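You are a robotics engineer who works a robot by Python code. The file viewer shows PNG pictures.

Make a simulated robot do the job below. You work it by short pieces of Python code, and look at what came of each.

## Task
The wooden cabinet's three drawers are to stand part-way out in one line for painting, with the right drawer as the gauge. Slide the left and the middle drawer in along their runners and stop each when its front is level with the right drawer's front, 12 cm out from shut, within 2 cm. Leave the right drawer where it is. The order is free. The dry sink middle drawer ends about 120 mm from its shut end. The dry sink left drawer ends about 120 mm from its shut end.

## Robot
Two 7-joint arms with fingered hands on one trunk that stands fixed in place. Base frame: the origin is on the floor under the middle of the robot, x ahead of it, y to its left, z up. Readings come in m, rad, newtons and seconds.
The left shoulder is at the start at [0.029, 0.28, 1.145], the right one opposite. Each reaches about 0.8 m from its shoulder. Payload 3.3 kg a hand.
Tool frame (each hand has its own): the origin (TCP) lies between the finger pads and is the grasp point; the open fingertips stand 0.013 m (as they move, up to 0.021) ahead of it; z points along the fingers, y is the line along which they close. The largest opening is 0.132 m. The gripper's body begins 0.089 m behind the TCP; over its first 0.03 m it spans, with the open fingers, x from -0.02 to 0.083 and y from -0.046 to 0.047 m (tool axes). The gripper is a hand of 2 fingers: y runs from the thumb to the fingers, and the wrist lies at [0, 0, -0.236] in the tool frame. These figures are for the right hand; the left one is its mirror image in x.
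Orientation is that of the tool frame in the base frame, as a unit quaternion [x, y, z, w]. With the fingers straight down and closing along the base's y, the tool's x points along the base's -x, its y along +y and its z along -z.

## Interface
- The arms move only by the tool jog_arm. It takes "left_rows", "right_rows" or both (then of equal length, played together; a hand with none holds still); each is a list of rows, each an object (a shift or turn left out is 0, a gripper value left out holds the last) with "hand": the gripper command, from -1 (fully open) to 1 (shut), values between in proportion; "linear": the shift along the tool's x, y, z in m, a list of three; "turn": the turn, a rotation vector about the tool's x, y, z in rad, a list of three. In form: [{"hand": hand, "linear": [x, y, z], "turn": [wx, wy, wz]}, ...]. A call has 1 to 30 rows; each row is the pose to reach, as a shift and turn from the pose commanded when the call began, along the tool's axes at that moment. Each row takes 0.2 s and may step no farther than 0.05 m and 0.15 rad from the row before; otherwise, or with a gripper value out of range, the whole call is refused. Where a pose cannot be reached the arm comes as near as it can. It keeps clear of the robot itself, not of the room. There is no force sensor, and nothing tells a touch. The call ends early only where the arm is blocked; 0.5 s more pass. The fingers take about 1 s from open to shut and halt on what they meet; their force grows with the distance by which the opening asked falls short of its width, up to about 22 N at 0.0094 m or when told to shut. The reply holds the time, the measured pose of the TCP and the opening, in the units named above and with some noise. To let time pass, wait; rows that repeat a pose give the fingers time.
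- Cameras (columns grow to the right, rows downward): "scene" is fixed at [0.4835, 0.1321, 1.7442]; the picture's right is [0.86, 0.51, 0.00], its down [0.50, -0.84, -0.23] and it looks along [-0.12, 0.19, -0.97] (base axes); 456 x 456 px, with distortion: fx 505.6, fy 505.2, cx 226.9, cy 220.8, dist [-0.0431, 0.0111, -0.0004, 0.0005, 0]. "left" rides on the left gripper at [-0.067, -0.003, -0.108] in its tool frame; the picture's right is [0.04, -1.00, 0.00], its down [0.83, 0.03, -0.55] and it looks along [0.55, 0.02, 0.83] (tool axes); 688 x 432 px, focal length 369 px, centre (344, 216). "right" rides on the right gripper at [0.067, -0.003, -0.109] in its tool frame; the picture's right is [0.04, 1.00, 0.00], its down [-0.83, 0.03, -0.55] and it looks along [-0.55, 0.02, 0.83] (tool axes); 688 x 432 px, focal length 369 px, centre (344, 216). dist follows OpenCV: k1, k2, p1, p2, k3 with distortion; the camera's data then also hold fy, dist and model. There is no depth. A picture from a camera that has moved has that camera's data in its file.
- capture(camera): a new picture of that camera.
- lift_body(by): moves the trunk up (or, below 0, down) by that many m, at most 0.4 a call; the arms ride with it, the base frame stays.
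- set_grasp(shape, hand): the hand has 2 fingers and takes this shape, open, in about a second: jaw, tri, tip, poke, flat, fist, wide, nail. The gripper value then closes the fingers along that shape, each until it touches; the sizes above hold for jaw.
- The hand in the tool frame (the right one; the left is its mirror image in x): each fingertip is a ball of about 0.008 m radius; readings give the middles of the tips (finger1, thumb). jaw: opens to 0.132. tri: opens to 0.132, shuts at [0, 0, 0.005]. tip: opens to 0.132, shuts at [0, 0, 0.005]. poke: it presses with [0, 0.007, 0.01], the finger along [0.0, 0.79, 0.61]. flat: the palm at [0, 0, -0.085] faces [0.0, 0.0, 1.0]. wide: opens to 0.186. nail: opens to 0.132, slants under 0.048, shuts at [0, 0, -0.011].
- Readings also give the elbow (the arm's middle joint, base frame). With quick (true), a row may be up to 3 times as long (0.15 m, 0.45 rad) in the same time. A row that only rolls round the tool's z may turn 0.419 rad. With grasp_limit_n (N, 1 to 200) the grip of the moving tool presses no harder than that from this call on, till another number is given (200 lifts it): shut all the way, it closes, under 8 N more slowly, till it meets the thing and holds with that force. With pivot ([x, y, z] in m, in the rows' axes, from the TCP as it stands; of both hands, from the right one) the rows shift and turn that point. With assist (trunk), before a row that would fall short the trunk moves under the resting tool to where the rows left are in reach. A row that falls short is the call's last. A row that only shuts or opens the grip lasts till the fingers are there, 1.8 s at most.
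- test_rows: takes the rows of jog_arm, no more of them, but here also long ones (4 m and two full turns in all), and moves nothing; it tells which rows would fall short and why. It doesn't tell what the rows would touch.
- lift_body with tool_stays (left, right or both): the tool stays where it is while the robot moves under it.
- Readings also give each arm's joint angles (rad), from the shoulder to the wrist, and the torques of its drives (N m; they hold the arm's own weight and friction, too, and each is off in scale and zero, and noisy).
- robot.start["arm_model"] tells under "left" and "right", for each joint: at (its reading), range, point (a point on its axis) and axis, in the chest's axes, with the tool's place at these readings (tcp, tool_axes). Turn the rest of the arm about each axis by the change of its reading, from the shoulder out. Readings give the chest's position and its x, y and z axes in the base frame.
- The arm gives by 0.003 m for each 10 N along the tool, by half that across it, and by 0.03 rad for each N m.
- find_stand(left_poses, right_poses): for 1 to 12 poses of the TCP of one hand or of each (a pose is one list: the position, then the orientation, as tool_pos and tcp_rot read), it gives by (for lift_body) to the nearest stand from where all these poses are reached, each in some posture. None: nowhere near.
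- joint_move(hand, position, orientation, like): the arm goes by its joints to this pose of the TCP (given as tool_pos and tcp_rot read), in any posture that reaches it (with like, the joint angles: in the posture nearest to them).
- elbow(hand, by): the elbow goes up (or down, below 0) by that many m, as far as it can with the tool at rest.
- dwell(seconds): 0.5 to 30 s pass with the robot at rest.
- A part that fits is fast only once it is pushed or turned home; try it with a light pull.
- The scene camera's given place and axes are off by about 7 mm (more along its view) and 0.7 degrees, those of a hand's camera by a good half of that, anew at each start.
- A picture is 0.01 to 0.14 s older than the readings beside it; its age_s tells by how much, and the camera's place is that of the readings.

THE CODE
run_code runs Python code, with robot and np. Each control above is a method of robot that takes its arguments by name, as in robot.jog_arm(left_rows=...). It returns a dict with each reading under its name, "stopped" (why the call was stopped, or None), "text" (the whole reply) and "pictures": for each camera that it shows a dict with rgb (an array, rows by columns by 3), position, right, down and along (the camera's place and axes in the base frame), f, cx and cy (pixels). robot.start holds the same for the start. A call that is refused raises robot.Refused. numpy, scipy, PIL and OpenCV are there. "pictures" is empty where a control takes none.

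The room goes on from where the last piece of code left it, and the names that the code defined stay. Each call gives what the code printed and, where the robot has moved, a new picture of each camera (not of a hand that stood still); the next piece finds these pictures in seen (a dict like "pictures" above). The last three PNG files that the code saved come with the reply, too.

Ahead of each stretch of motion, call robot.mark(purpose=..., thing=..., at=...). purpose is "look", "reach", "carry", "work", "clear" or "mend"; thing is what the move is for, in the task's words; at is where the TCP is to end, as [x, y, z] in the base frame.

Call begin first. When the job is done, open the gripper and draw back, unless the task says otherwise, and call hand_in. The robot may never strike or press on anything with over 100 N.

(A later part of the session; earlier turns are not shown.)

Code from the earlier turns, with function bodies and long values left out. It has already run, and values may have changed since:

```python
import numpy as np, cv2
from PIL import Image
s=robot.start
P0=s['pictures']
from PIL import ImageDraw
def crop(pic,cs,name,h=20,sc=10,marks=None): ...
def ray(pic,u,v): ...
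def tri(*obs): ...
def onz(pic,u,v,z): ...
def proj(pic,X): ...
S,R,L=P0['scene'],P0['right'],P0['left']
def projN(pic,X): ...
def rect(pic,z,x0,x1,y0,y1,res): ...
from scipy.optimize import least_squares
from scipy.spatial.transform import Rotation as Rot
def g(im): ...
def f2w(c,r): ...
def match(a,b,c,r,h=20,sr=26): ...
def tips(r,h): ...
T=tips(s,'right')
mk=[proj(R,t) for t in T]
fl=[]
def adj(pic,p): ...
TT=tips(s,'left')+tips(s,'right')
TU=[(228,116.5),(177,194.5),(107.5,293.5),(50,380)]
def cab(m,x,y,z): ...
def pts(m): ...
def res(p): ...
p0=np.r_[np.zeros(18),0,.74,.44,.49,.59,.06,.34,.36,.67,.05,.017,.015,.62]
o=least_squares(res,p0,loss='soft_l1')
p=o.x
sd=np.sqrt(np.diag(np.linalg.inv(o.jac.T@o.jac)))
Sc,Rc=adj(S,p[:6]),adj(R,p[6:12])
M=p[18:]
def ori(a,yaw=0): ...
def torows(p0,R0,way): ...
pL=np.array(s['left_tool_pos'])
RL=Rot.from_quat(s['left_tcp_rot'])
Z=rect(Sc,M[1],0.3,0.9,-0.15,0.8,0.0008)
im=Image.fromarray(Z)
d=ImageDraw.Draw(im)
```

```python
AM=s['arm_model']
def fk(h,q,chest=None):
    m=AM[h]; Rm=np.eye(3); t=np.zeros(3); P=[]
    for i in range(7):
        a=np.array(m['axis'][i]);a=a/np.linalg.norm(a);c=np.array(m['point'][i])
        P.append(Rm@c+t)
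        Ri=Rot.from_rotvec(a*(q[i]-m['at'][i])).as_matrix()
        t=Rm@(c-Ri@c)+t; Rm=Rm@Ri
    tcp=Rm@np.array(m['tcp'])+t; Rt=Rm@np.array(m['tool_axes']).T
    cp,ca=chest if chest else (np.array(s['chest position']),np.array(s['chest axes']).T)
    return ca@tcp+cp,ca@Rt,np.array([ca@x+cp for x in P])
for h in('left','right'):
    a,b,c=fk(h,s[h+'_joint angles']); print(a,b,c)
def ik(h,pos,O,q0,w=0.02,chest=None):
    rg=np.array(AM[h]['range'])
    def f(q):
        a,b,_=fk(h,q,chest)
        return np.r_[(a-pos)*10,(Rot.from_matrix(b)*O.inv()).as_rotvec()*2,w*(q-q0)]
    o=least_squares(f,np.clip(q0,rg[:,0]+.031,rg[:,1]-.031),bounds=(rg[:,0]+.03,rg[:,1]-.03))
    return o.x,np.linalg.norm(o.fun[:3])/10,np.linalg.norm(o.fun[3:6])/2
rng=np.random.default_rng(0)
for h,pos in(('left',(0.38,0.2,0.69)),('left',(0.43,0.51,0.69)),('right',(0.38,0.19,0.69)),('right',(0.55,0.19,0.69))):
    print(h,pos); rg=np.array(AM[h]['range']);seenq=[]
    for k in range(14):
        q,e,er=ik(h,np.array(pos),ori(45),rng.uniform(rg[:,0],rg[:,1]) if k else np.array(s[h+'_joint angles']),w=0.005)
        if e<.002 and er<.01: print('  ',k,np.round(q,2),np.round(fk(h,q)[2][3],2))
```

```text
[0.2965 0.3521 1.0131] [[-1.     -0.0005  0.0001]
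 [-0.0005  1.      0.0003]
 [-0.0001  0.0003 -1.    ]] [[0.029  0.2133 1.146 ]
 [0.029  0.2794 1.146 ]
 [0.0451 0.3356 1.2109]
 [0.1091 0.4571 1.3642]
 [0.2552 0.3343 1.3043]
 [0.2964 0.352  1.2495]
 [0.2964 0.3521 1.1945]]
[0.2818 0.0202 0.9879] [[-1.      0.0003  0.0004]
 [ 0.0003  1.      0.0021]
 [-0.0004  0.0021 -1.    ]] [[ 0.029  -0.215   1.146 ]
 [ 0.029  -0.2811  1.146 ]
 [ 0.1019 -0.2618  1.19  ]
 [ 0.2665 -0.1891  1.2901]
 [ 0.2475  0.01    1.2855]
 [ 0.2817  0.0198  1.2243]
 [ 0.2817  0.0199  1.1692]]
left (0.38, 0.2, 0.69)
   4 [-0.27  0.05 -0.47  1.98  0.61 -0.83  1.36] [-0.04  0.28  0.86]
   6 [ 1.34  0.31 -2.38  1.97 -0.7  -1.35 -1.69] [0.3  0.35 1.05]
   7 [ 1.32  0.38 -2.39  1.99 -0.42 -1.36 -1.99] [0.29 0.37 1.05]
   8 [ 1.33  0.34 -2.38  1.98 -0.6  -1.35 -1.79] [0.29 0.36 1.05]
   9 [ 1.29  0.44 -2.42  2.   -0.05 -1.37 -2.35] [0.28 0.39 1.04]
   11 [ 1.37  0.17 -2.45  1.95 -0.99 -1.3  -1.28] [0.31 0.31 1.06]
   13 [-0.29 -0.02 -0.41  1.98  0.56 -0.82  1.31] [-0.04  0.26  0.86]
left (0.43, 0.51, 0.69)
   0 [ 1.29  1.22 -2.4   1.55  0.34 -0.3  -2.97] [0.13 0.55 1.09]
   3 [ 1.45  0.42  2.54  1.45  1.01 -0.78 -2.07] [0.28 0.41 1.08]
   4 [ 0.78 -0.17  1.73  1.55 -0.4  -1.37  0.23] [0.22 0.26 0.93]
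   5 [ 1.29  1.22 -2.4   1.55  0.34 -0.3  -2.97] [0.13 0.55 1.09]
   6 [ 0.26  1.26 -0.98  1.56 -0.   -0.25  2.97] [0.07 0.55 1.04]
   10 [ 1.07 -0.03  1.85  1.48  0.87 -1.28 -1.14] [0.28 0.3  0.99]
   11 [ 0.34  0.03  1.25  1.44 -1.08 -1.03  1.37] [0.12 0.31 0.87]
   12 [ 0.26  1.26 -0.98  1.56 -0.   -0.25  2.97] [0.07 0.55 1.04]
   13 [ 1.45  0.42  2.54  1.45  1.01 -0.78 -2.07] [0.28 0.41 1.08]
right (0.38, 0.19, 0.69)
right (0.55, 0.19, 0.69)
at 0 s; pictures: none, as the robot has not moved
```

```python
def ori3(a,yaw=0,roll=0): return ori(a,yaw)*Rot.from_euler('z',roll,degrees=True)
for a,yw,rl in [(30,0,0),(45,0,0),(35,-20,0),(35,20,0),(45,0,175),(45,0,-175),(35,0,175),(35,0,-175),(45,0,90),(45,0,-90)]:
    O=ori3(a,yw,rl);Oh=ori3(a*.6,yw*.6,rl*.6)
    way=[((0.38,0.49,0.84),Oh),((0.43,0.51,0.69),O),((0.55,0.51,0.69),O),((0.38,0.42,0.69),O),((0.38,0.21,0.69),O),((0.55,0.21,0.69),O),((0.44,0.25,0.75),O)]
    try:
        t=robot.test_rows(left_rows=torows(pL,RL,way)); print(a,yw,rl,t['text'].split('\n')[0])
    except robot.Refused as e: print(a,yw,rl,'refused',e)
print({k:v for k,v in t.items() if k!='pictures'})
```

```text
30 0 0 left hand would fall short: row 2, 3, 4, 5, 6, 7 (row 2: joint 1 at its end (1 is at the shoulder); short by 0.037 m and 0.052 rad; another posture of the arm reaches the last pose; with assist the robot looks for a place from which the rows are in reach)
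45 0 0 left hand would fall short: row 2, 3, 4, 5, 6, 7 (row 2: joint 1 at its end (1 is at the shoulder); short by 0.051 m and 0.105 rad; another posture of the arm reaches the last pose; with assist the robot looks for a place from which the rows are in reach)
35 -20 0 left hand would fall short: row 2, 3, 4, 5, 6, 7 (row 2: joint 1 at its end (1 is at the shoulder); short by 0.043 m and 0.07 rad; another posture of the arm reaches the last pose; with assist the robot looks for a place from which the rows are in reach)
35 20 0 left hand would fall short: row 2, 3, 4, 5, 6, 7 (row 2: joint 1 at its end (1 is at the shoulder); short by 0.044 m and 0.07 rad; another posture of the arm reaches the last pose; with assist the robot looks for a place from which the rows are in reach)
45 0 175 left hand would fall short: row 1, 2, 3, 4, 5, 6, 7 (row 1: joint 7 at its end (1 is at the shoulder); short by 0.113 m and 0.908 rad; another posture of the arm reaches the last pose; with assist the robot looks for a place from which the rows are in reach)
45 0 -175 every row is in reach
35 0 175 left hand would fall short: row 1, 2, 3, 4, 5, 6, 7 (row 1: joint 2, 7 at its end (1 is at the shoulder); short by 0.114 m and 0.89 rad; another posture of the arm reaches the last pose; with assist the robot looks for a place from which the rows are in reach)
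35 0 -175 left hand would fall short: row 2, 3, 4, 5, 6, 7 (row 2: joint 1 at its end (1 is at the shoulder); short by 0.04 m and 0.314 rad; another posture of the arm reaches the last pose; with assist the robot looks for a place from which the rows are in reach)
45 0 90 left hand would fall short: row 1, 2, 3, 4, 5, 6, 7 (row 1: joint 2, 7 at its end (1 is at the shoulder); short by 0.05 m and 0.227 rad; another posture of the arm reaches the last pose; with assist the robot looks for a place from which the rows are in reach)
45 0 -90 left hand would fall short: row 2, 3, 4, 5, 6, 7 (row 2: joint 1 at its end (1 is at the shoulder); short by 0.051 m and 0.227 rad; another posture of the arm reaches the last pose; with assist the robot looks for a place from which the rows are in reach)
{'stopped': None, 'text': 'left hand would fall short: row 2, 3, 4, 5, 6, 7 (row 2: joint 1 at its end (1 is at the shoulder); short by 0.051 m and 0.227 rad; another posture of the arm reaches the last pose; with assist the robot looks for a place from which the rows are in reach)\nleft fingertips at the last pose, as now bent (base frame): [[0.391, 0.251, 0.694], [0.496, 0.251, 0.799]]', 'left hand would fall short': 'row 2, 3, 4, 5, 6, 7 (row 2: joint 1 at its end (1 is at the shoulder); short by 0.051 m and 0.227 rad; another posture of the arm reaches the last pose; with assist the robot looks for a place from which the rows are in reach)', 'left fingertips at the last pose, as now bent (base frame)': [[0.391, 0.251, 0.694], [0.496, 0.251, 0.799]]}
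at 0 s; pictures: scene
```

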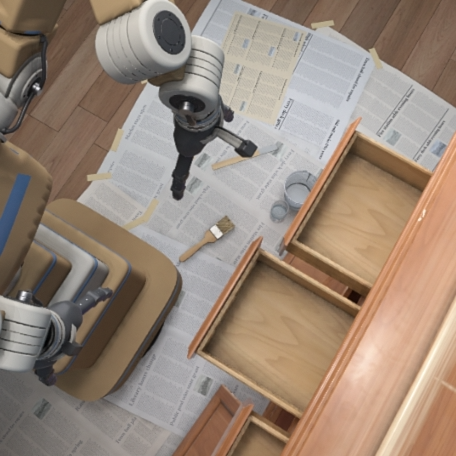

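```python
q0L=np.array(s['left_joint angles']); rgL=np.array(AM['left']['range'])
def fkfast(q,h='left'):
    m=AM[h]; Rm=np.eye(3); t=np.zeros(3)
    for i in range(7):
        a=AX[h][i];c=PT[h][i]
        Ri=cv2.Rodrigues(a*(q[i]-m['at'][i]))[0]
        t=Rm@(c-Ri@c)+t; Rm=Rm@Ri
    return CA@(Rm@np.array(m['tcp'])+t)+CP,CA@Rm@np.array(m['tool_axes']).T
AX={h:[np.array(a)/np.linalg.norm(a) for a in AM[h]['axis']] for h in AM};PT={h:[np.array(a) for a in AM[h]['point']] for h in AM}
CP,CA=np.array(s['chest position']),np.array(s['chest axes']).T
def plan(keys,O,qi):
    n=len(keys);Om=O.as_matrix()
    def f(x):
        Q=x.reshape(n,7);r=[];prev=q0L
        for q,k in zip(Q,keys):
            a,b=fkfast(q)
            r+=[(a-k)*100,cv2.Rodrigues(b@Om.T)[0].ravel()*20,(q-prev)*(0.3 if prev is q0L else 0.6),3*np.maximum(0,.25-(q-rgL[:,0])),3*np.maximum(0,.25-(rgL[:,1]-q))];prev=q
        return np.concatenate(r)
    o=least_squares(f,np.tile(qi,n),max_nfev=40); return o.x.reshape(n,7),o.cost
keysL=np.array([(0.43,0.51,0.69),(0.55,0.51,0.69),(0.38,0.38,0.69),(0.38,0.21,0.69),(0.55,0.21,0.69)])
for a,yw,rl,qi in [(40,0,0,[0.3,1.3,-1,1.6,0,-.2,-2.8]),(40,0,0,[1.3,1.2,-2.3,1.6,0,-.3,-2.8]),(40,-25,0,[1.3,1.2,-2.3,1.6,0,-.3,-2.8]),(45,0,-180,[0.2,1.1,-.8,1.6,0,-.3,0]),(55,0,-180,[0.2,1.1,-.8,1.6,0,-.3,0]),(45,-15,-180,[0.2,1.1,-.8,1.6,0,-.3,0]),(45,0,0,[0.2,1.1,-.8,1.6,0,-.3,2.7])]:
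    Q,c=plan(keysL,ori3(a,yw,rl),np.array(qi)); print(a,yw,rl,'cost',round(c,2)); 
    for q in Q: print('   ',np.round(q,2),np.round(fk('left',q)[2][3],2))
```

```text
40 0 0 cost 1.92
    [ 1.34  1.24 -2.33  1.56  0.13 -0.27 -2.94] [0.13 0.55 1.1 ]
    [ 1.31  0.89 -2.24  1.04 -0.02 -0.03 -2.74] [0.22 0.49 1.07]
    [ 1.28  1.12 -2.38  1.98  0.26 -0.78 -3.  ] [0.16 0.53 1.08]
    [ 1.06  0.68 -2.04  2.02 -0.05 -1.28 -2.74] [0.23 0.44 1.01]
    [ 1.14  0.48 -1.74  1.37 -0.46 -0.78 -2.65] [0.27 0.39 1.02]
40 0 0 cost 1.92
    [ 1.34  1.24 -2.33  1.56  0.13 -0.27 -2.94] [0.13 0.55 1.1 ]
    [ 1.31  0.89 -2.24  1.04 -0.02 -0.03 -2.74] [0.22 0.49 1.07]
    [ 1.28  1.12 -2.38  1.98  0.26 -0.78 -3.  ] [0.16 0.53 1.08]
    [ 1.06  0.68 -2.04  2.02 -0.05 -1.28 -2.74] [0.23 0.44 1.01]
    [ 1.14  0.48 -1.74  1.37 -0.46 -0.78 -2.65] [0.27 0.39 1.02]
40 -25 0 cost 4.75
    [ 1.36  1.17 -2.46  1.26  0.27  0.27 -3.15] [0.15 0.54 1.09]
    [ 1.17  0.77 -2.35  0.54  0.29  0.55 -2.84] [0.22 0.47 1.03]
    [ 1.38  1.21 -2.46  1.83  0.22 -0.26 -3.3 ] [0.14 0.55 1.1 ]
    [ 1.36  0.73 -2.45  2.01  0.22 -0.82 -3.04] [0.25 0.46 1.07]
    [ 1.42  0.49 -2.31  1.36 -0.08 -0.32 -2.76] [0.29 0.4  1.08]
45 0 -180 cost 1.32
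    [-0.14  1.02 -0.22  1.55 -0.31 -0.29 -0.48] [0.03 0.52 0.99]
    [ 0.49  0.81 -0.51  1.03 -0.46 -0.24 -0.61] [0.14 0.48 0.97]
    [-0.17  1.02 -0.61  1.97  0.14 -0.68 -0.53] [0.02 0.52 0.98]
    [-0.07  0.41 -0.84  1.98  0.77 -0.94 -1.41] [0.02 0.37 0.87]
    [ 0.32  0.14 -0.49  1.41  0.19 -0.89 -1.23] [0.13 0.31 0.87]
55 0 -180 cost 0.98
    [-0.26  0.74  0.09  1.5  -0.31 -0.17 -0.83] [-0.01  0.48  0.93]
    [ 0.3   0.67 -0.16  1.03 -0.38 -0.15 -0.92] [0.12 0.46 0.93]
    [-0.44  0.62 -0.16  1.9   0.1  -0.44 -0.98] [-0.06  0.44  0.92]
    [-0.33  0.15 -0.51  1.92  0.54 -0.55 -1.59] [-0.05  0.31  0.87]
    [ 0.2   0.05 -0.39  1.4   0.29 -0.61 -1.43] [0.1  0.28 0.86]
45 -15 -180 cost 1.26
    [ 0.27  1.25 -0.92  1.4  -0.12  0.08 -0.37] [0.07 0.55 1.04]
    [ 0.85  0.92 -1.27  0.81 -0.31  0.25 -0.4 ] [0.18 0.49 1.01]
    [ 0.43  1.28 -1.39  1.89  0.21 -0.4  -0.36] [0.08 0.55 1.05]
    [ 0.39  0.85 -1.37  2.01  0.38 -0.89 -0.67] [0.11 0.48 0.95]
    [ 0.69  0.57 -1.11  1.41 -0.25 -0.65 -0.4 ] [0.19 0.42 0.95]
45 0 0 cost 1.88
    [ 0.04  0.31  0.73  1.46 -0.94 -0.67  1.88] [0.05 0.39 0.87]
    [ 0.42  0.42  0.41  0.98 -0.65 -0.61  1.73] [0.15 0.41 0.91]
    [-0.32  0.18  0.35  1.96 -0.55 -0.76  1.98] [-0.05  0.34  0.87]
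    [-0.34 -0.16 -0.22  2.    0.37 -0.8   1.24] [-0.05  0.23  0.87]
    [ 0.25 -0.16 -0.12  1.41  0.29 -0.82  1.37] [0.12 0.23 0.87]
at 0 s; pictures: none, as the robot has not moved
```

```python
O=ori3(55,0,-180); print(O.as_quat(),O.as_matrix())
def handpts(a,b,open_=True):
    y=0.083 if open_ else 0.046
    loc=np.array([[sx*0.022,sy*y,0.013] for sx in(-1,1) for sy in(-1,1)]+[[-0.09,0,-0.1],[0,0,-0.236]])
    return a+loc@b.T
for keys in ([(0.33,0.25,0.74),(0.38,0.21,0.69),(0.55,0.21,0.69),(0.43,0.34,0.69),(0.43,0.51,0.69),(0.55,0.51,0.69)],
             [(0.36,0.50,0.74),(0.43,0.51,0.69),(0.55,0.51,0.69),(0.38,0.38,0.69),(0.38,0.21,0.69),(0.55,0.21,0.69)]):
    Q,c=plan(np.array(keys),O,np.array([-0.2,0.7,-.2,1.6,0,-.3,-1])); print('cost',c)
    for q in Q: print('   ',np.round(q,2),np.round(fk('left',q)[2][3],2))
    for t in np.linspace(0,1,11):
        q=q0L+(Q[0]-q0L)*t; a,b,P=fk('left',q); H=handpts(a,b)
        print(round(t,1),np.round(a,3),'z',np.round(b[:,2],2),'maxx',round(H[:,0].max(),3),'minz',round(H[:,2].min(),3),'elb',np.round(P[3],2))
t=robot.find_stand(left_poses=[list(k)+list(O.as_quat()) for k in keys]); print(t['text'])
```

```text
[-0.887   0.     -0.4617  0.    ] [[ 0.5736 -0.      0.8192]
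 [-0.     -1.      0.    ]
 [ 0.8192 -0.     -0.5736]]
cost 0.9435954647178519
    [-0.61  0.1  -0.26  2.25  0.33 -0.61 -1.68] [-0.13  0.3   0.9 ]
    [-0.4  -0.02 -0.31  1.93  0.36 -0.51 -1.72] [-0.07  0.26  0.87]
    [ 0.17 -0.07 -0.21  1.41  0.24 -0.57 -1.61] [0.09 0.25 0.86]
    [-0.27  0.2   0.08  1.83 -0.16 -0.55 -1.32] [-0.03  0.34  0.87]
    [-0.2   0.52  0.37  1.48 -0.55 -0.25 -1.06] [-0.    0.43  0.9 ]
    [ 0.3   0.52  0.16  0.99 -0.52 -0.25 -1.21] [0.12 0.43 0.91]
0.0 [0.296 0.352 1.013] z [ 0.  0. -1.] maxx 0.386 minz 1.0 elb [0.11 0.46 1.36]
0.1 [0.317 0.33  0.977] z [ 0.08 -0.25 -0.96] maxx 0.398 minz 0.942 elb [0.11 0.51 1.31]
0.2 [0.337 0.306 0.951] z [ 0.19 -0.47 -0.86] maxx 0.405 minz 0.896 elb [0.09 0.54 1.25]
0.3 [0.357 0.285 0.932] z [ 0.33 -0.62 -0.71] maxx 0.406 minz 0.863 elb [0.07 0.57 1.19]
0.4 [0.376 0.272 0.918] z [ 0.48 -0.69 -0.55] maxx 0.43 minz 0.84 elb [0.05 0.57 1.12]
0.5 [0.392 0.268 0.903] z [ 0.64 -0.66 -0.4 ] maxx 0.45 minz 0.819 elb [0.02 0.56 1.06]
0.6 [0.401 0.273 0.883] z [ 0.78 -0.55 -0.3 ] maxx 0.459 minz 0.799 elb [-0.02  0.53  1.  ]
0.7 [0.4   0.28  0.855] z [ 0.88 -0.39 -0.27] maxx 0.452 minz 0.777 elb [-0.05  0.49  0.96]
0.8 [0.388 0.284 0.819] z [ 0.92 -0.22 -0.31] maxx 0.433 minz 0.754 elb [-0.08  0.43  0.92]
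0.9 [0.363 0.276 0.778] z [ 0.9  -0.08 -0.43] maxx 0.401 minz 0.731 elb [-0.11  0.37  0.9 ]
1.0 [0.33 0.25 0.74] z [ 0.82 -0.   -0.57] maxx 0.353 minz 0.714 elb [-0.13  0.3   0.9 ]
cost 0.9957365153465044
    [-0.52  0.52  0.55  1.86 -0.6  -0.28 -0.88] [-0.08  0.44  0.93]
    [-0.19  0.51  0.39  1.48 -0.56 -0.25 -1.08] [-0.    0.43  0.9 ]
    [ 0.3   0.51  0.18  1.   -0.52 -0.26 -1.23] [0.12 0.43 0.91]
    [-0.43  0.25  0.22  1.9  -0.28 -0.45 -1.23] [-0.07  0.36  0.88]
    [-0.43 -0.15 -0.18  1.94  0.22 -0.5  -1.8 ] [-0.08  0.23  0.88]
    [ 0.16 -0.15 -0.1   1.41  0.21 -0.56 -1.73] [0.09 0.23 0.86]
0.0 [0.296 0.352 1.013] z [ 0.  0. -1.] maxx 0.386 minz 1.0 elb [0.11 0.46 1.36]
0.1 [0.326 0.34  1.001] z [ 0.11 -0.18 -0.98] maxx 0.404 minz 0.97 elb [0.11 0.5  1.32]
0.2 [0.356 0.333 0.992] z [ 0.22 -0.34 -0.92] maxx 0.417 minz 0.945 elb [0.1  0.53 1.28]
0.3 [0.384 0.336 0.984] z [ 0.34 -0.45 -0.82] maxx 0.444 minz 0.926 elb [0.08 0.55 1.23]
0.4 [0.408 0.348 0.975] z [ 0.47 -0.51 -0.72] maxx 0.477 minz 0.906 elb [0.07 0.57 1.18]
0.5 [0.428 0.37  0.959] z [ 0.6  -0.51 -0.62] maxx 0.5 minz 0.884 elb [0.05 0.57 1.13]
0.6 [0.439 0.399 0.936] z [ 0.71 -0.46 -0.54] maxx 0.508 minz 0.859 elb [0.02 0.56 1.07]
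0.7 [0.439 0.431 0.902] z [ 0.79 -0.37 -0.48] maxx 0.5 minz 0.831 elb [-0.    0.55  1.03]
0.8 [0.427 0.463 0.857] z [ 0.84 -0.25 -0.47] maxx 0.482 minz 0.797 elb [-0.03  0.52  0.99]
0.9 [0.4   0.487 0.802] z [ 0.85 -0.12 -0.5 ] maxx 0.443 minz 0.758 elb [-0.06  0.48  0.95]
1.0 [0.36 0.5  0.74] z [ 0.82 -0.   -0.57] maxx 0.383 minz 0.714 elb [-0.08  0.44  0.93]
by: -0.1
at 0 s; pictures: scene
```

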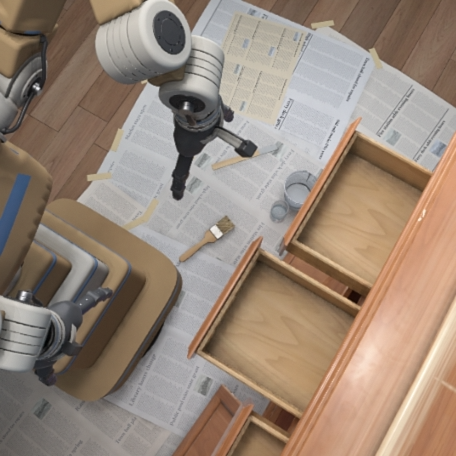

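```python
for a,yw in [(55,0),(45,0),(50,-15),(45,-10),(50,-25)]:
    Oq=list(ori3(a,yw,-180).as_quat())
    print(a,yw,[robot.find_stand(left_poses=[list(k)+Oq]).get('by') for k in [(0.36,0.5,0.75),(0.43,0.51,0.69),(0.55,0.51,0.69),(0.38,0.38,0.69),(0.38,0.21,0.69),(0.46,0.21,0.69),(0.55,0.21,0.69)]])
```

```text
55 0 [0.0, 0.0, -0.1, 0.0, 0.0, 0.0, -0.1]
45 0 [0.0, 0.0, -0.1, 0.0, 0.0, 0.0, -0.1]
50 -15 [0.0, -0.1, -0.2, 0.0, 0.0, 0.0, -0.1]
45 -10 [0.0, 0.0, -0.2, 0.0, 0.0, 0.0, -0.1]
50 -25 [0.0, -0.1, -0.3, 0.0, 0.0, 0.0, -0.1]
at 0 s; pictures: scene
```

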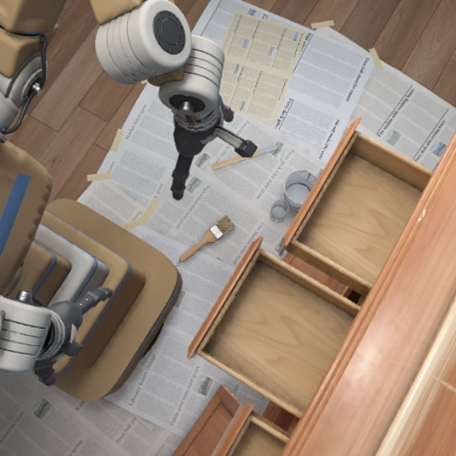

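```python
O=ori3(55,0,-180)
keys=np.array([(0.35,0.49,0.80),(0.43,0.51,0.69),(0.55,0.51,0.69),(0.38,0.38,0.69),(0.38,0.21,0.69),(0.55,0.21,0.69)])
qt,e,er=ik('left',keys[0],O,np.array([-0.5,0.85,0.15,2.0,-0.3,-0.4,-0.65]),w=0.02); print(np.round(qt,2),e,er,fk('left',qt)[2][3])
lo=[]
for t in np.linspace(0,1,21):
    a,b,P=fk('left',q0L+(qt-q0L)*t);H=handpts(a,b); lo.append((H[:,2].min(),H[:,0].max()))
print(np.round(lo,3)[10:].T)
assert min(l[0] for l in lo if l[1]>0.39)>0.785
robot.mark(purpose='reach',thing='left drawer',at=[0.44,0.51,0.69])
r=robot.joint_move(hand='left',position=[float(x) for x in keys[0]],orientation=[float(x) for x in O.as_quat()],like=[float(x) for x in qt])
print(r['text'])
pc=np.array(r['left_tool_pos']);Rcur=Rot.from_quat(r['left_tcp_rot'])
print(robot.test_rows(left_rows=torows(pc,Rcur,[(k,O) for k in keys[1:]]))['text'])
```

```text
[-0.83  0.81  0.55  2.12 -0.37 -0.33 -0.55] 1.637461013226447e-05 5.6797330587282116e-05 [-0.1009  0.5004  1.005 ]
[[0.863 0.855 0.847 0.84  0.832 0.825 0.816 0.807 0.797 0.787 0.775]
 [0.474 0.482 0.486 0.485 0.482 0.479 0.47  0.455 0.434 0.406 0.373]]
time_s: 3.6
left_tool_pos: [0.3502, 0.4904, 0.7996]
left_tcp_rot: [0.887, -0.001, 0.461, 0.001]
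left_grip_width: 0.132
left_shape: jaw
left_fingertips: [[-0.0004, 0.0742, 0.0045], [0.0005, -0.075, 0.0055]]
left_joint angles: [-0.812, 0.791, 0.55, 2.117, -0.398, -0.337, -0.564]
left_joint torques: [-0.8, 6.83, 4.88, 4.0, 1.11, 0.29, -0.05]
left_elbow: [-0.1035, 0.4982, 0.9984]
right_tool_pos: [0.2826, 0.022, 0.9875]
right_tcp_rot: [0.0, 1.0, -0.001, -0.001]
right_grip_width: 0.1317
right_shape: jaw
right_fingertips: [[0.0003, 0.0741, 0.0059], [-0.0001, -0.0739, 0.0045]]
right_joint angles: [2.15, -0.223, -1.545, 1.581, -1.459, 0.525, 1.841]
right_joint torques: [13.04, 3.51, 5.02, -2.94, 0.04, 0.08, -0.04]
right_elbow: [0.2691, -0.1854, 1.2917]
trunk travel left (down, up): [-0.427, 0.334]
chest position: [0.0097, 0.0015, 1.1493]
chest axes: [[0.9991, 0.0, -0.0418], [0.0, 1.0, -0.0012], [0.0418, 0.0012, 0.9991]]
every row is in reach
left fingertips at the last pose, as now bent (base frame): [[0.555, 0.136, 0.688], [0.555, 0.285, 0.688]]
at 4 s; pictures: scene, left
```

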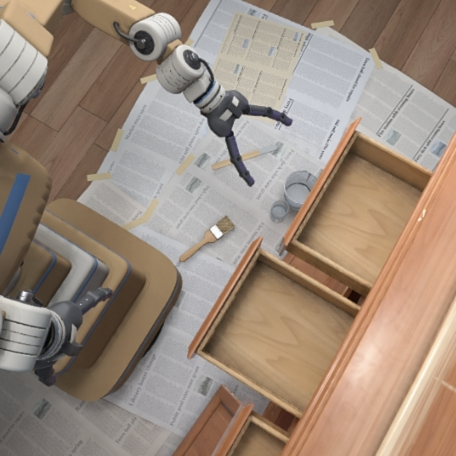

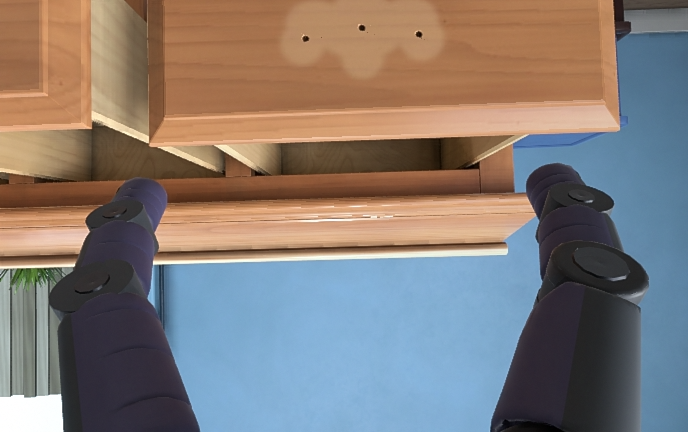

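```python
L1=seen['left']; S1=seen['scene']
L1c=dict(L1)
# carry the fitted mount correction of the left camera along with the hand
dR=Rcur*RL.inv(); L1c=adj(L1,np.r_[dR.apply(p[12:15]),dR.apply(p[15:18])])
yaw,zt,xm,xl,xr,ymr,yml,ylr,yll,yrl,th,bv,zb=M
for nm,X in [('L back top R',cab(M,xl,ylr,zt)),('L back top L',cab(M,xl,yll,zt)),('L raised R',cab(M,xl-th,ylr+bv,zt-bv)),('L raised L',cab(M,xl-th,yll-bv,zt-bv)),('M back top L',cab(M,xm,yml,zt)),('M raised L',cab(M,xm-th,yml-bv,zt-bv))]:
    print(nm,proj(L1,X),proj(L1c,X))
crop(L1,[(155,135),(612,120),(85,122),(50,95),(362,28),(490,180)],'c1.png',h=25,sc=8)
```

```text
L back top R [148.3011 152.7602] [145.7225 155.3607]
L back top L [615.1398 135.9678] [609.3427 138.3681]
L raised R [159.5987 124.4557] [156.9882 127.2248]
L raised L [604.7872 107.7639] [598.8084 110.5058]
M back top L [ 85.9811 136.0906] [ 83.3866 138.9521]
M raised L [ 38.0814 101.7782] [ 35.6082 104.9164]
at 4 s; pictures: c1.png
```

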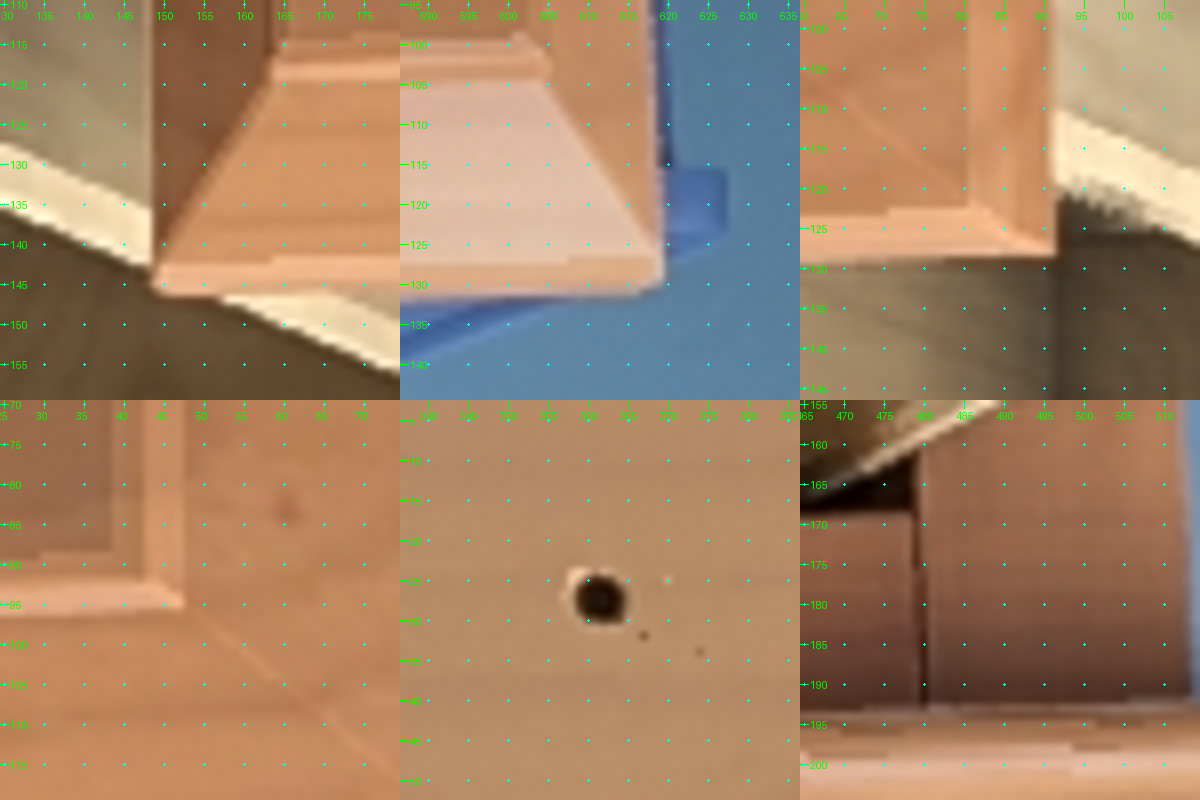

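```python
def leftcam(pic,rr,pp):
    d=Rot.from_quat(rr['left_tcp_rot'])*RL.inv(); return adj(pic,np.r_[d.apply(pp[12:15]),d.apply(pp[15:18])])
r1=r
def res2(pp):
    m=pp[18:31]; yaw,zt,xm,xl,xr,ymr,yml,ylr,yll,yrl,th,bv,zb=m
    C=adj(leftcam(L1,r1,pp),pp[31:37]); out=list(res(pp[:31]))+list(pp[31:34]/.001)+list(pp[34:37]/.003)
    for X,u in [(cab(m,xl,ylr,zt),(149,146.3)),(cab(m,xl,yll,zt),(619,131)),(cab(m,xl-th,ylr+bv,zt-bv),(163.5,119)),(cab(m,xl-th,yll-bv,zt-bv),(605,104.5)),(cab(m,xm,yml,zt),(90.5,128.3)),(cab(m,xm-th,yml-bv,zt-bv),(47.5,95.5)),(cab(m,xl-th-.001,(ylr+yll)/2,0.69),None)]:
        if u: out+=list((proj(C,X)-u)/2)
    return np.array(out)
o=least_squares(res2,np.r_[p,np.zeros(6)],loss='soft_l1'); p2=o.x
sd=np.sqrt(np.diag(np.linalg.inv(o.jac.T@o.jac)))
for n,a,b in zip('yaw,zt,xm,xl,xr,ymr,yml,ylr,yll,yrl,th,bv,zb'.split(','),p2[18:],sd[18:]): print(n,round(a,4),round(b,4))
print(np.round(res2(p2)[-12:],1))
M=p2[18:31];Sc,Rc=adj(S,p2[:6]),adj(R,p2[6:12]);L1c=adj(leftcam(L1,r1,p2),p2[31:37])
yaw,zt,xm,xl,xr,ymr,yml,ylr,yll,yrl,th,bv,zb=M
def onx(pic,u,v,x):
    a,d=ray(pic,u,v); return a+d*(x-a[0])/d[0]
print('left holes',[onx(L1c,u,v,xl-th) for u,v in [(306,38),(361.5,27.3),(419,34)]])
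print('mid holes',[onx(Rc,u,v,xm-th) for u,v in [(454,170),(483.5,170),(515,173)]])
print('gauge holes',[onx(Rc,u,v,xr-th) for u,v in [(216,254.5),(243.5,253),(269.5,256.5)]])
print('face targets',cab(M,xr-th,(ylr+yll)/2,0.69),cab(M,xr-th,(ymr+yml)/2,0.69))
```

```text
yaw -0.0056 0.0042
zt 0.7488 0.0024
xm 0.4274 0.0015
xl 0.4766 0.0017
xr 0.5757 0.0018
ymr 0.0626 0.0015
yml 0.3432 0.0016
ylr 0.351 0.0015
yll 0.6781 0.0021
yrl 0.0544 0.0014
th 0.0135 0.0006
bv 0.0157 0.0005
zb 0.6188 0.0029
[ 1.   0.5 -1.1  0.2 -0.3  0.1  0.7 -0.6  0.5  0.5 -1.2 -0.3]
left holes [array([0.4631, 0.4652, 0.6822]), array([0.4631, 0.5025, 0.6765]), array([0.4631, 0.5406, 0.6827])]
mid holes [array([0.4138, 0.1623, 0.6796]), array([0.4138, 0.1999, 0.6762]), array([0.4138, 0.2373, 0.6809])]
gauge holes [array([ 0.5622, -0.1485,  0.6786]), array([ 0.5622, -0.1108,  0.6731]), array([ 0.5622, -0.0724,  0.6789])]
face targets [0.564  0.5142 0.69  ] [0.5622 0.2025 0.69  ]
at 4 s; pictures: none, as the robot has not moved
```

```python
def bez(P,ts):
    P=[np.array(x,float) for x in P]; out=[]
    for t in ts:
        Qs=P
        while len(Qs)>1: Qs=[a+(b-a)*t for a,b in zip(Qs[:-1],Qs[1:])]
        out.append(Qs[0])
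    return out
def ease(n): 
    t=np.arange(1,n+1)/n; return 0.35*t+0.65*(t*t*(3-2*t))
cmd=keys[0].copy()
def go(pts_,hand=None):
    global cmd,r
    rows=torows(cmd,O,[(x,O) if hand is None else (x,O,hand) for x in pts_])
    r=robot.jog_arm(left_rows=rows)
    if r['stopped'] is None: cmd=np.array(pts_[-1])
    print(r['time_s'],r['stopped'],r['left_tool_pos'],r['left_tcp_rot'],r['left_grip_width'],r['left_fingertips'],r['left_joint angles'],r['left_joint torques'],r['chest position'])
    return r
robot.mark(purpose='reach',thing='left drawer',at=[0.44,0.51,0.69])
go(bez([cmd,(0.385,0.505,0.705),(0.44,0.51,0.69)],ease(7)),hand=1)
assert r['stopped'] is None and r['left_grip_width']<0.01 and np.linalg.norm(np.array(r['left_tool_pos'])-cmd)<0.005
robot.mark(purpose='work',thing='left drawer',at=[0.551,0.5094,0.69])
go(bez([cmd,(0.551,0.5094,0.69)],ease(13)),hand=1)
```

```text
6.2 None [0.4407, 0.512, 0.69] [0.887, -0.001, 0.461, 0.001] 0.0836 [[0.0, 0.0419, 0.0052], [-0.0003, -0.0647, 0.0052]] [-0.215, 0.733, 0.079, 1.473, -0.318, -0.168, -0.84] [3.31, 10.77, 4.59, 4.08, 0.8, 0.53, 0.01] [0.01, 0.0016, 1.1493]
Traceback (most recent call last):
  File "code17", line 21, in <module>
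    assert r['stopped'] is None and r['left_grip_width']<0.01 and np.linalg.norm(np.array(r['left_tool_pos'])-cmd)<0.005
           ^^^^^^^^^^^^^^^^^^^^^^^^^^^^^^^^^^^^^^^^^^^^^^^^^^^^^^^^^^^^^^^^^^^^^^^^^^^^^^^^^^^^^^^^^^^^^^^^^^^^^^^^^^^^^
AssertionError
at 7 s; pictures: scene, left
```

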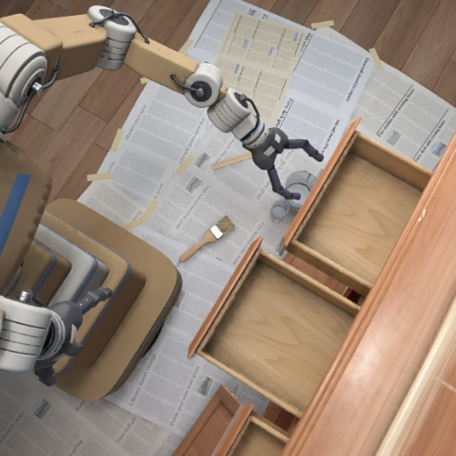

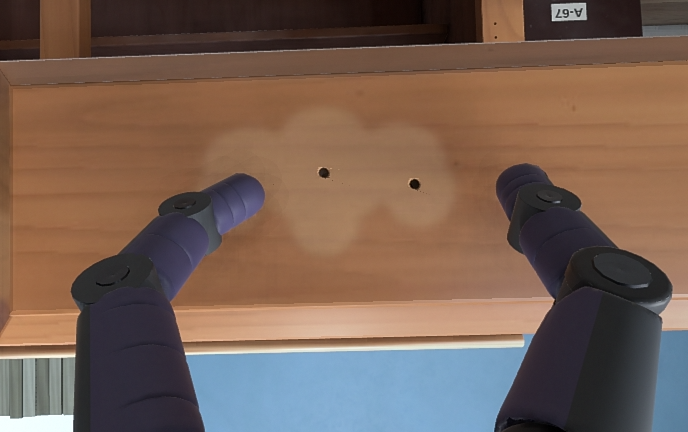

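```python
print(r['text'])
c=robot.capture(camera='left'); print(c['text'])
L2=c['pictures']['left']; r2=r
c=robot.capture(camera='scene'); S2=c['pictures']['scene']
crop(S2,[(285,246),(358,122),(300,180)],'c1.png',h=30,sc=7)
crop(S,[(285,246),(358,122),(300,180)],'c2.png',h=30,sc=7)
L2c=leftcam(L2,r2,p2)
print('holes',[tri((L1c,*a),(L2c,*b)) for a,b in [((361.5,27.3),(323.7,172.5)),((419,34),(414.5,184))]])
Image.fromarray(L2['rgb']).resize((1376,864),Image.LANCZOS).save('l2.png')
```

```text
time_s: 6.2
left_tool_pos: [0.4407, 0.512, 0.69]
left_tcp_rot: [0.887, -0.001, 0.461, 0.001]
left_grip_width: 0.0836
left_shape: jaw
left_fingertips: [[0.0, 0.0419, 0.0052], [-0.0003, -0.0647, 0.0052]]
left_joint angles: [-0.215, 0.733, 0.079, 1.473, -0.318, -0.168, -0.84]
left_joint torques: [3.31, 10.77, 4.59, 4.08, 0.8, 0.53, 0.01]
left_elbow: [0.0012, 0.4783, 0.9269]
right_tool_pos: [0.2826, 0.022, 0.9875]
right_tcp_rot: [0.0, 1.0, -0.001, -0.001]
right_grip_width: 0.1317
right_shape: jaw
right_fingertips: [[0.0003, 0.0741, 0.0059], [-0.0001, -0.0739, 0.0045]]
right_joint angles: [2.15, -0.223, -1.545, 1.581, -1.459, 0.525, 1.843]
right_joint torques: [13.12, 3.13, 5.0, -3.11, 0.04, 0.09, -0.04]
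right_elbow: [0.2678, -0.1895, 1.2886]
left joints allow a turn about the tool's z of: [2.618, -6.283]
trunk travel left (down, up): [-0.427, 0.334]
chest position: [0.01, 0.0016, 1.1493]
chest axes: [[0.9991, -0.0001, -0.042], [0.0, 1.0, -0.0012], [0.042, 0.0012, 0.9991]]
taken
holes [(array([0.4693, 0.5034, 0.6733]), [0.0007, 0.0007]), (array([0.4684, 0.5422, 0.6799]), [0.0006, 0.0006])]
at 9 s; pictures: c1.png, c2.png, l2.png
```

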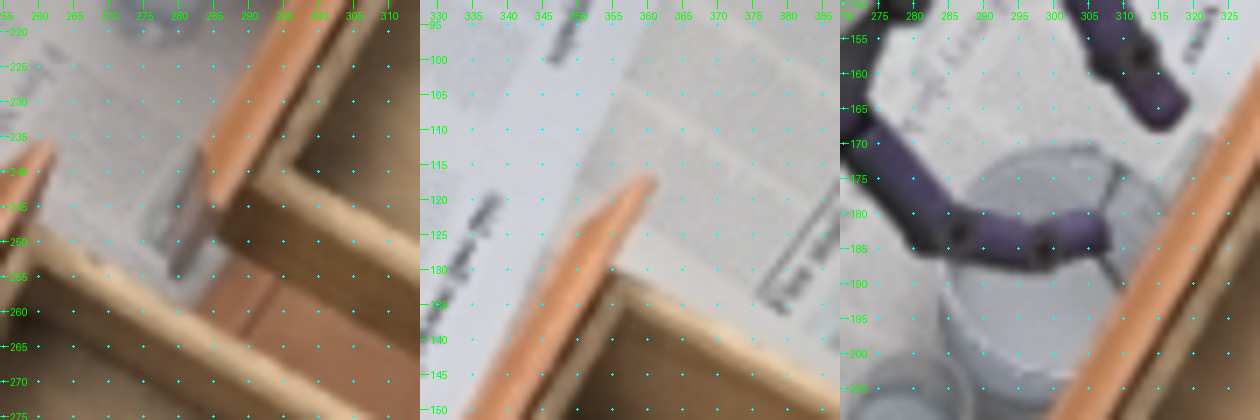

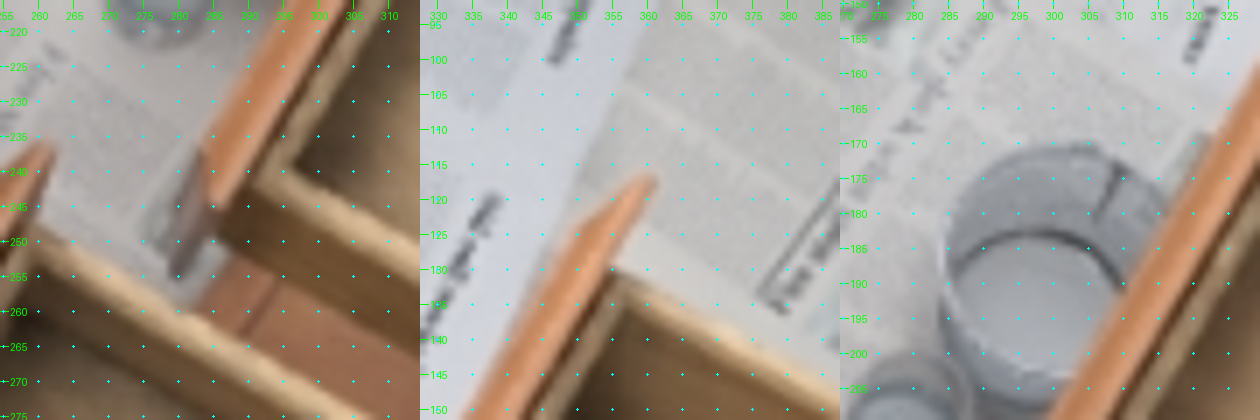

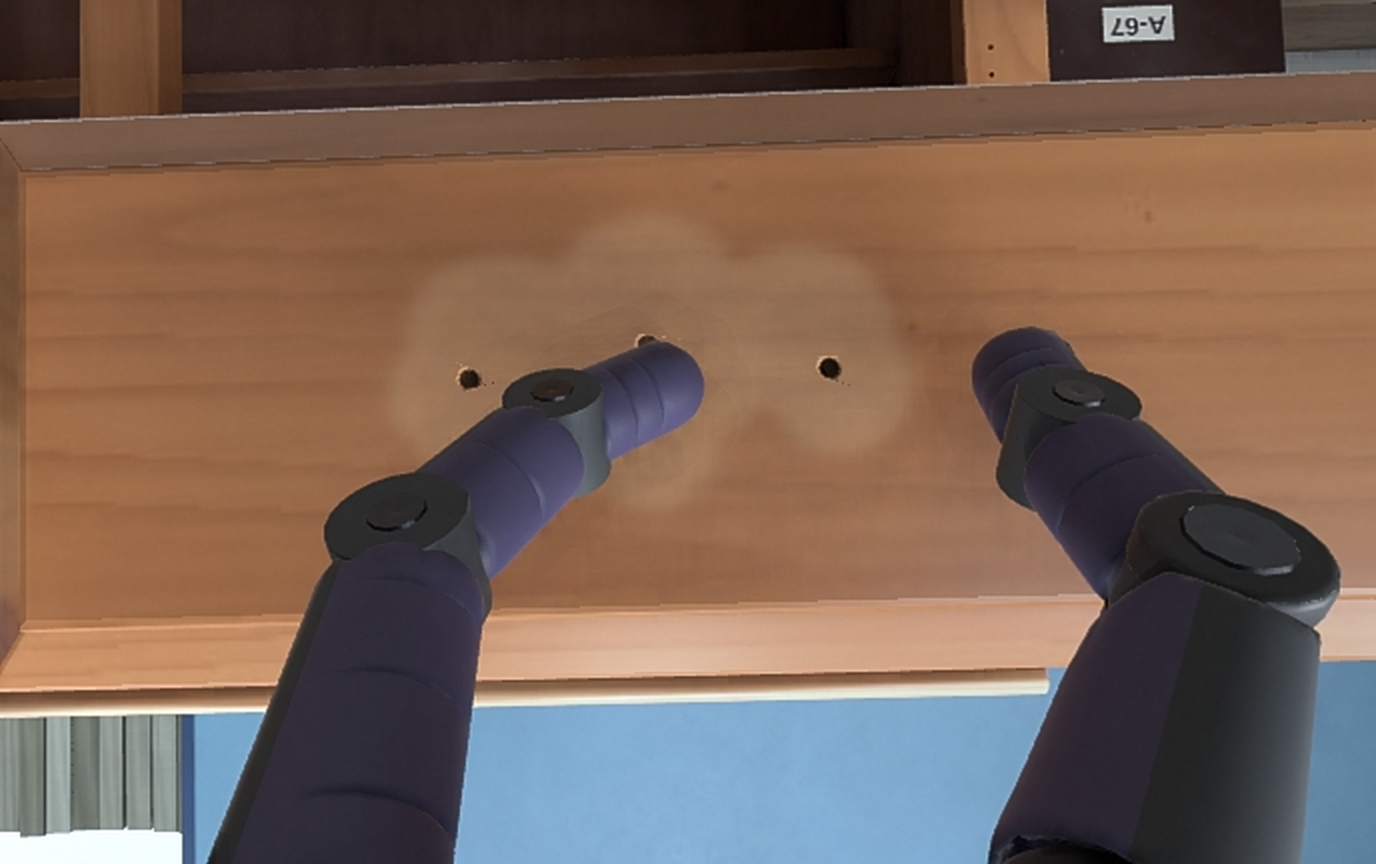

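```python
import time
time.sleep(1.5)
c=robot.capture(camera='left'); print({k:v for k,v in c.items() if k!='pictures'})
Image.fromarray(c['pictures']['left']['rgb']).save('l3.png')
t=robot.test_rows(left_rows=[{'linear':[0,0,0]}]); print(t['text'])
c=robot.capture(camera='scene'); S2=c['pictures']['scene']
crop(S2,[(300,170)],'c1.png',h=45,sc=8)
```

```text
{'stopped': None, 'text': 'taken', 'taken': ''}
every row is in reach
left fingertips at the last pose, as now bent (base frame): [[0.444, 0.506, 0.687], [0.444, 0.528, 0.687]]
at 11 s; pictures: scene, left, l3.png, c1.png
```

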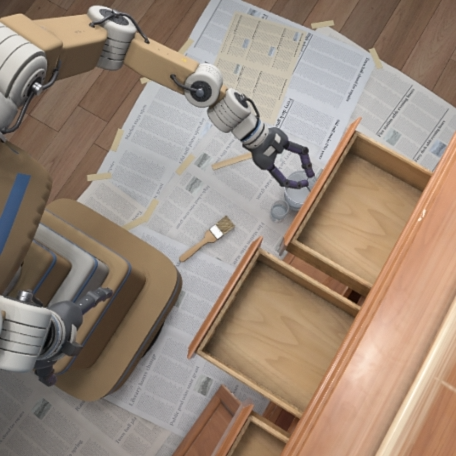

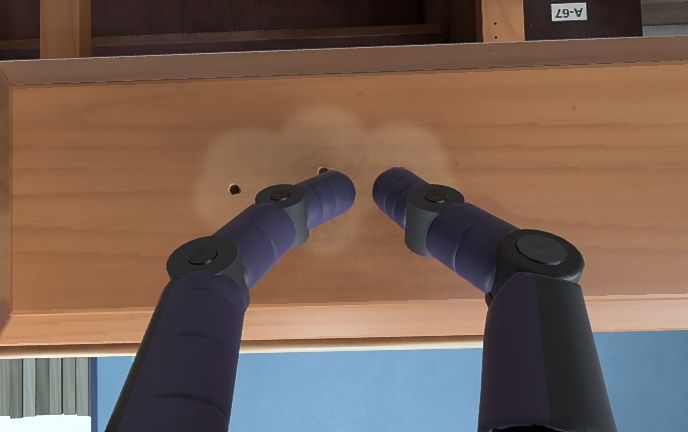

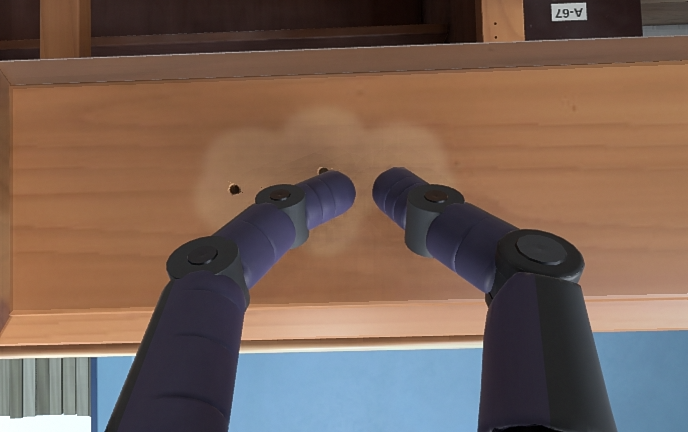

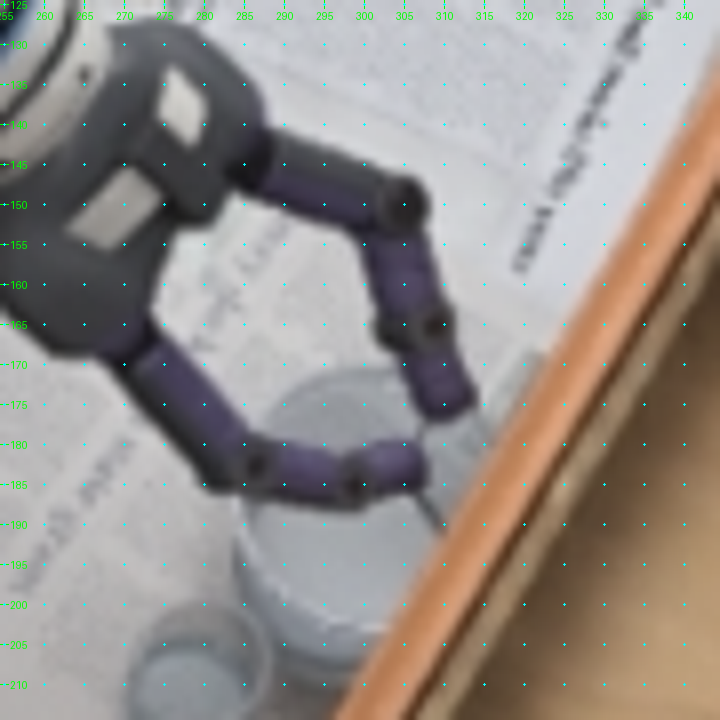

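```python
robot.mark(purpose='work',thing='left drawer',at=[0.552,0.5094,0.69])
go(bez([cmd,(0.552,0.5094,0.69)],ease(13)),hand=1)
def topview(pic,name):
    C=adj(pic,p2[:6]); Z=rect(C,M[1],0.35,0.75,-0.1,0.75,0.0006)
    im=Image.fromarray(Z);d=ImageDraw.Draw(im)
    for y in np.arange(-0.1,0.75,0.02):
        a,b=cab(M,M[4],y,0),cab(M,M[4],y+0.006,0)
        d.line([((0.75-a[1])/.0006,(0.75-a[0])/.0006),((0.75-b[1])/.0006,(0.75-b[0])/.0006)],fill=(0,255,0))
    im.save(name); return C
C=topview(robot.capture(camera='scene')['pictures']['scene'],'top.png')
```

```text
13.5 None [0.5494, 0.5112, 0.69] [0.888, -0.001, 0.459, 0.0] 0.0 [[0.0005, 0.003, 0.0051], [0.0003, -0.0068, 0.0037]] [0.307, 0.661, -0.143, 1.016, -0.394, -0.15, -0.944] [10.05, 9.51, 4.15, 5.45, 1.19, 0.83, -0.02] [0.0102, 0.0015, 1.1493]
at 14 s; pictures: scene, left, top.png
```

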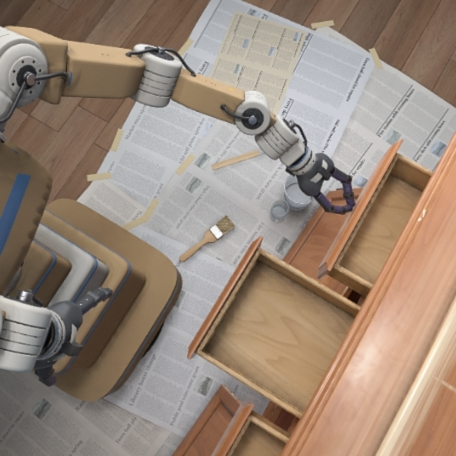

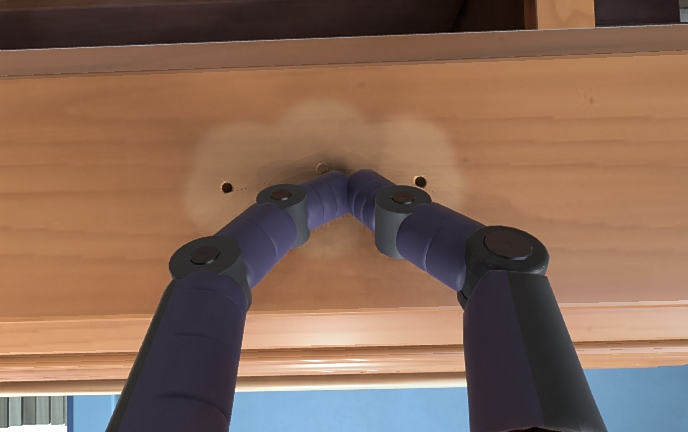

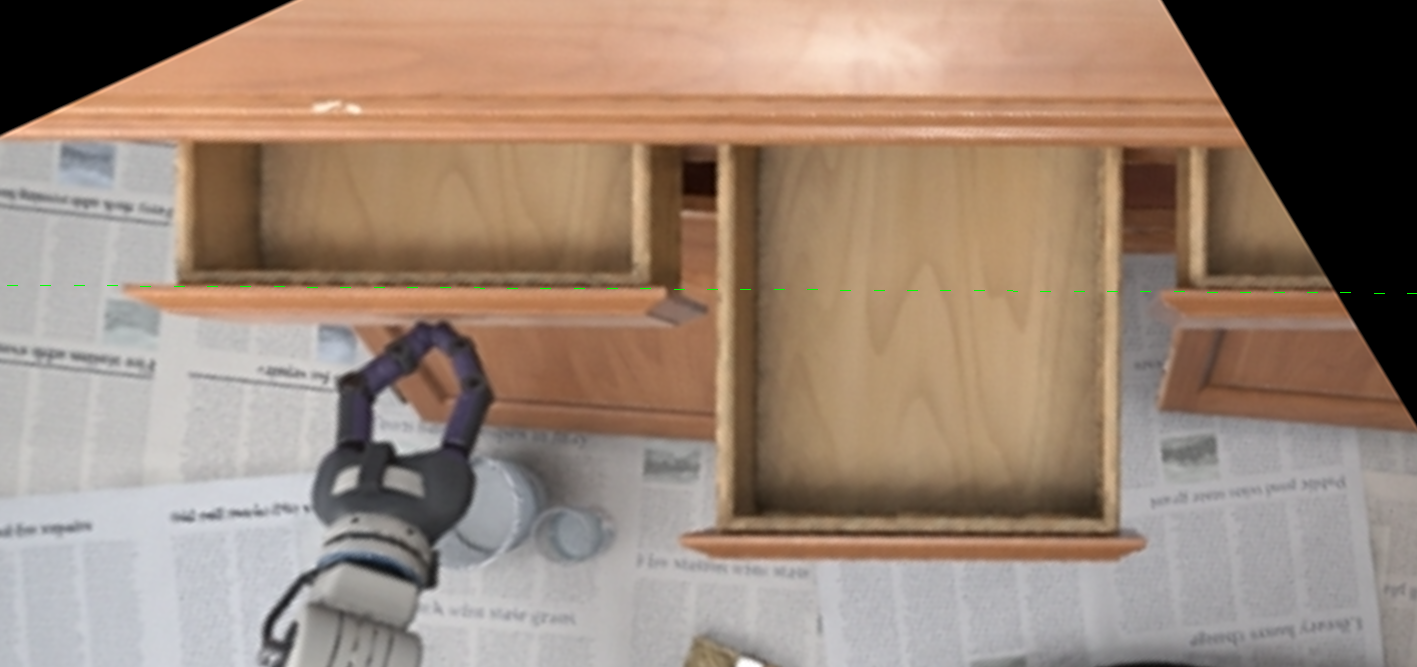

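```python
a1=bez([cmd,(0.50,0.5094,0.69),(0.455,0.495,0.69)],[0.15,0.4,0.7,1.0])
a2=bez([a1[-1],(0.36,0.465,0.69),(0.335,0.23,0.69),(0.387,0.205,0.69)],np.array([.1,.2,.31,.42,.53,.65,.78,.91,1]))
path=a1+a2
hp=np.array([[0,0,0.013]]+[[sx*0.012,sy*y,z] for sx in(-1,1) for sy in(-1,1) for y,z in[(0.017,0.005),(0.03,-0.012),(0.05,-0.04),(0.05,-0.1)]])
lo_,hi_=np.array([0.4135,0.06,0.615]),np.array([0.70,0.345,0.752])
prev=cmd
for x in path:
    H=x+O.apply(hp); dd=np.linalg.norm(np.maximum(0,np.maximum(lo_-H,H-hi_)),axis=1).min()
    print(np.round(x,3),'step',round(np.linalg.norm(x-prev),3),'clear',round(dd,3)); prev=x
print(robot.test_rows(left_rows=torows(cmd,O,[(x,O) for x in path+[np.array([0.55,0.204,0.69]),np.array([0.40,0.27,0.78])]]))['text'])
```

```text
[0.537 0.509 0.69 ] step 0.015 clear 0.114
[0.512 0.507 0.69 ] step 0.025 clear 0.112
[0.483 0.502 0.69 ] step 0.029 clear 0.107
[0.455 0.495 0.69 ] step 0.029 clear 0.1
[0.429 0.48  0.69 ] step 0.03 clear 0.086
[0.406 0.456 0.69 ] step 0.033 clear 0.069
[0.387 0.42  0.69 ] step 0.04 clear 0.054
[0.373 0.379 0.69 ] step 0.043 clear 0.034
[0.364 0.336 0.69 ] step 0.044 clear 0.039
[0.36  0.291 0.69 ] step 0.046 clear 0.042
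[0.364 0.248 0.69 ] step 0.043 clear 0.039
[0.375 0.217 0.69 ] step 0.033 clear 0.028
[0.387 0.205 0.69 ] step 0.017 clear 0.016
every row is in reach
left fingertips at the last pose, as now bent (base frame): [[0.404, 0.267, 0.777], [0.403, 0.277, 0.778]]
at 14 s; pictures: scene
```

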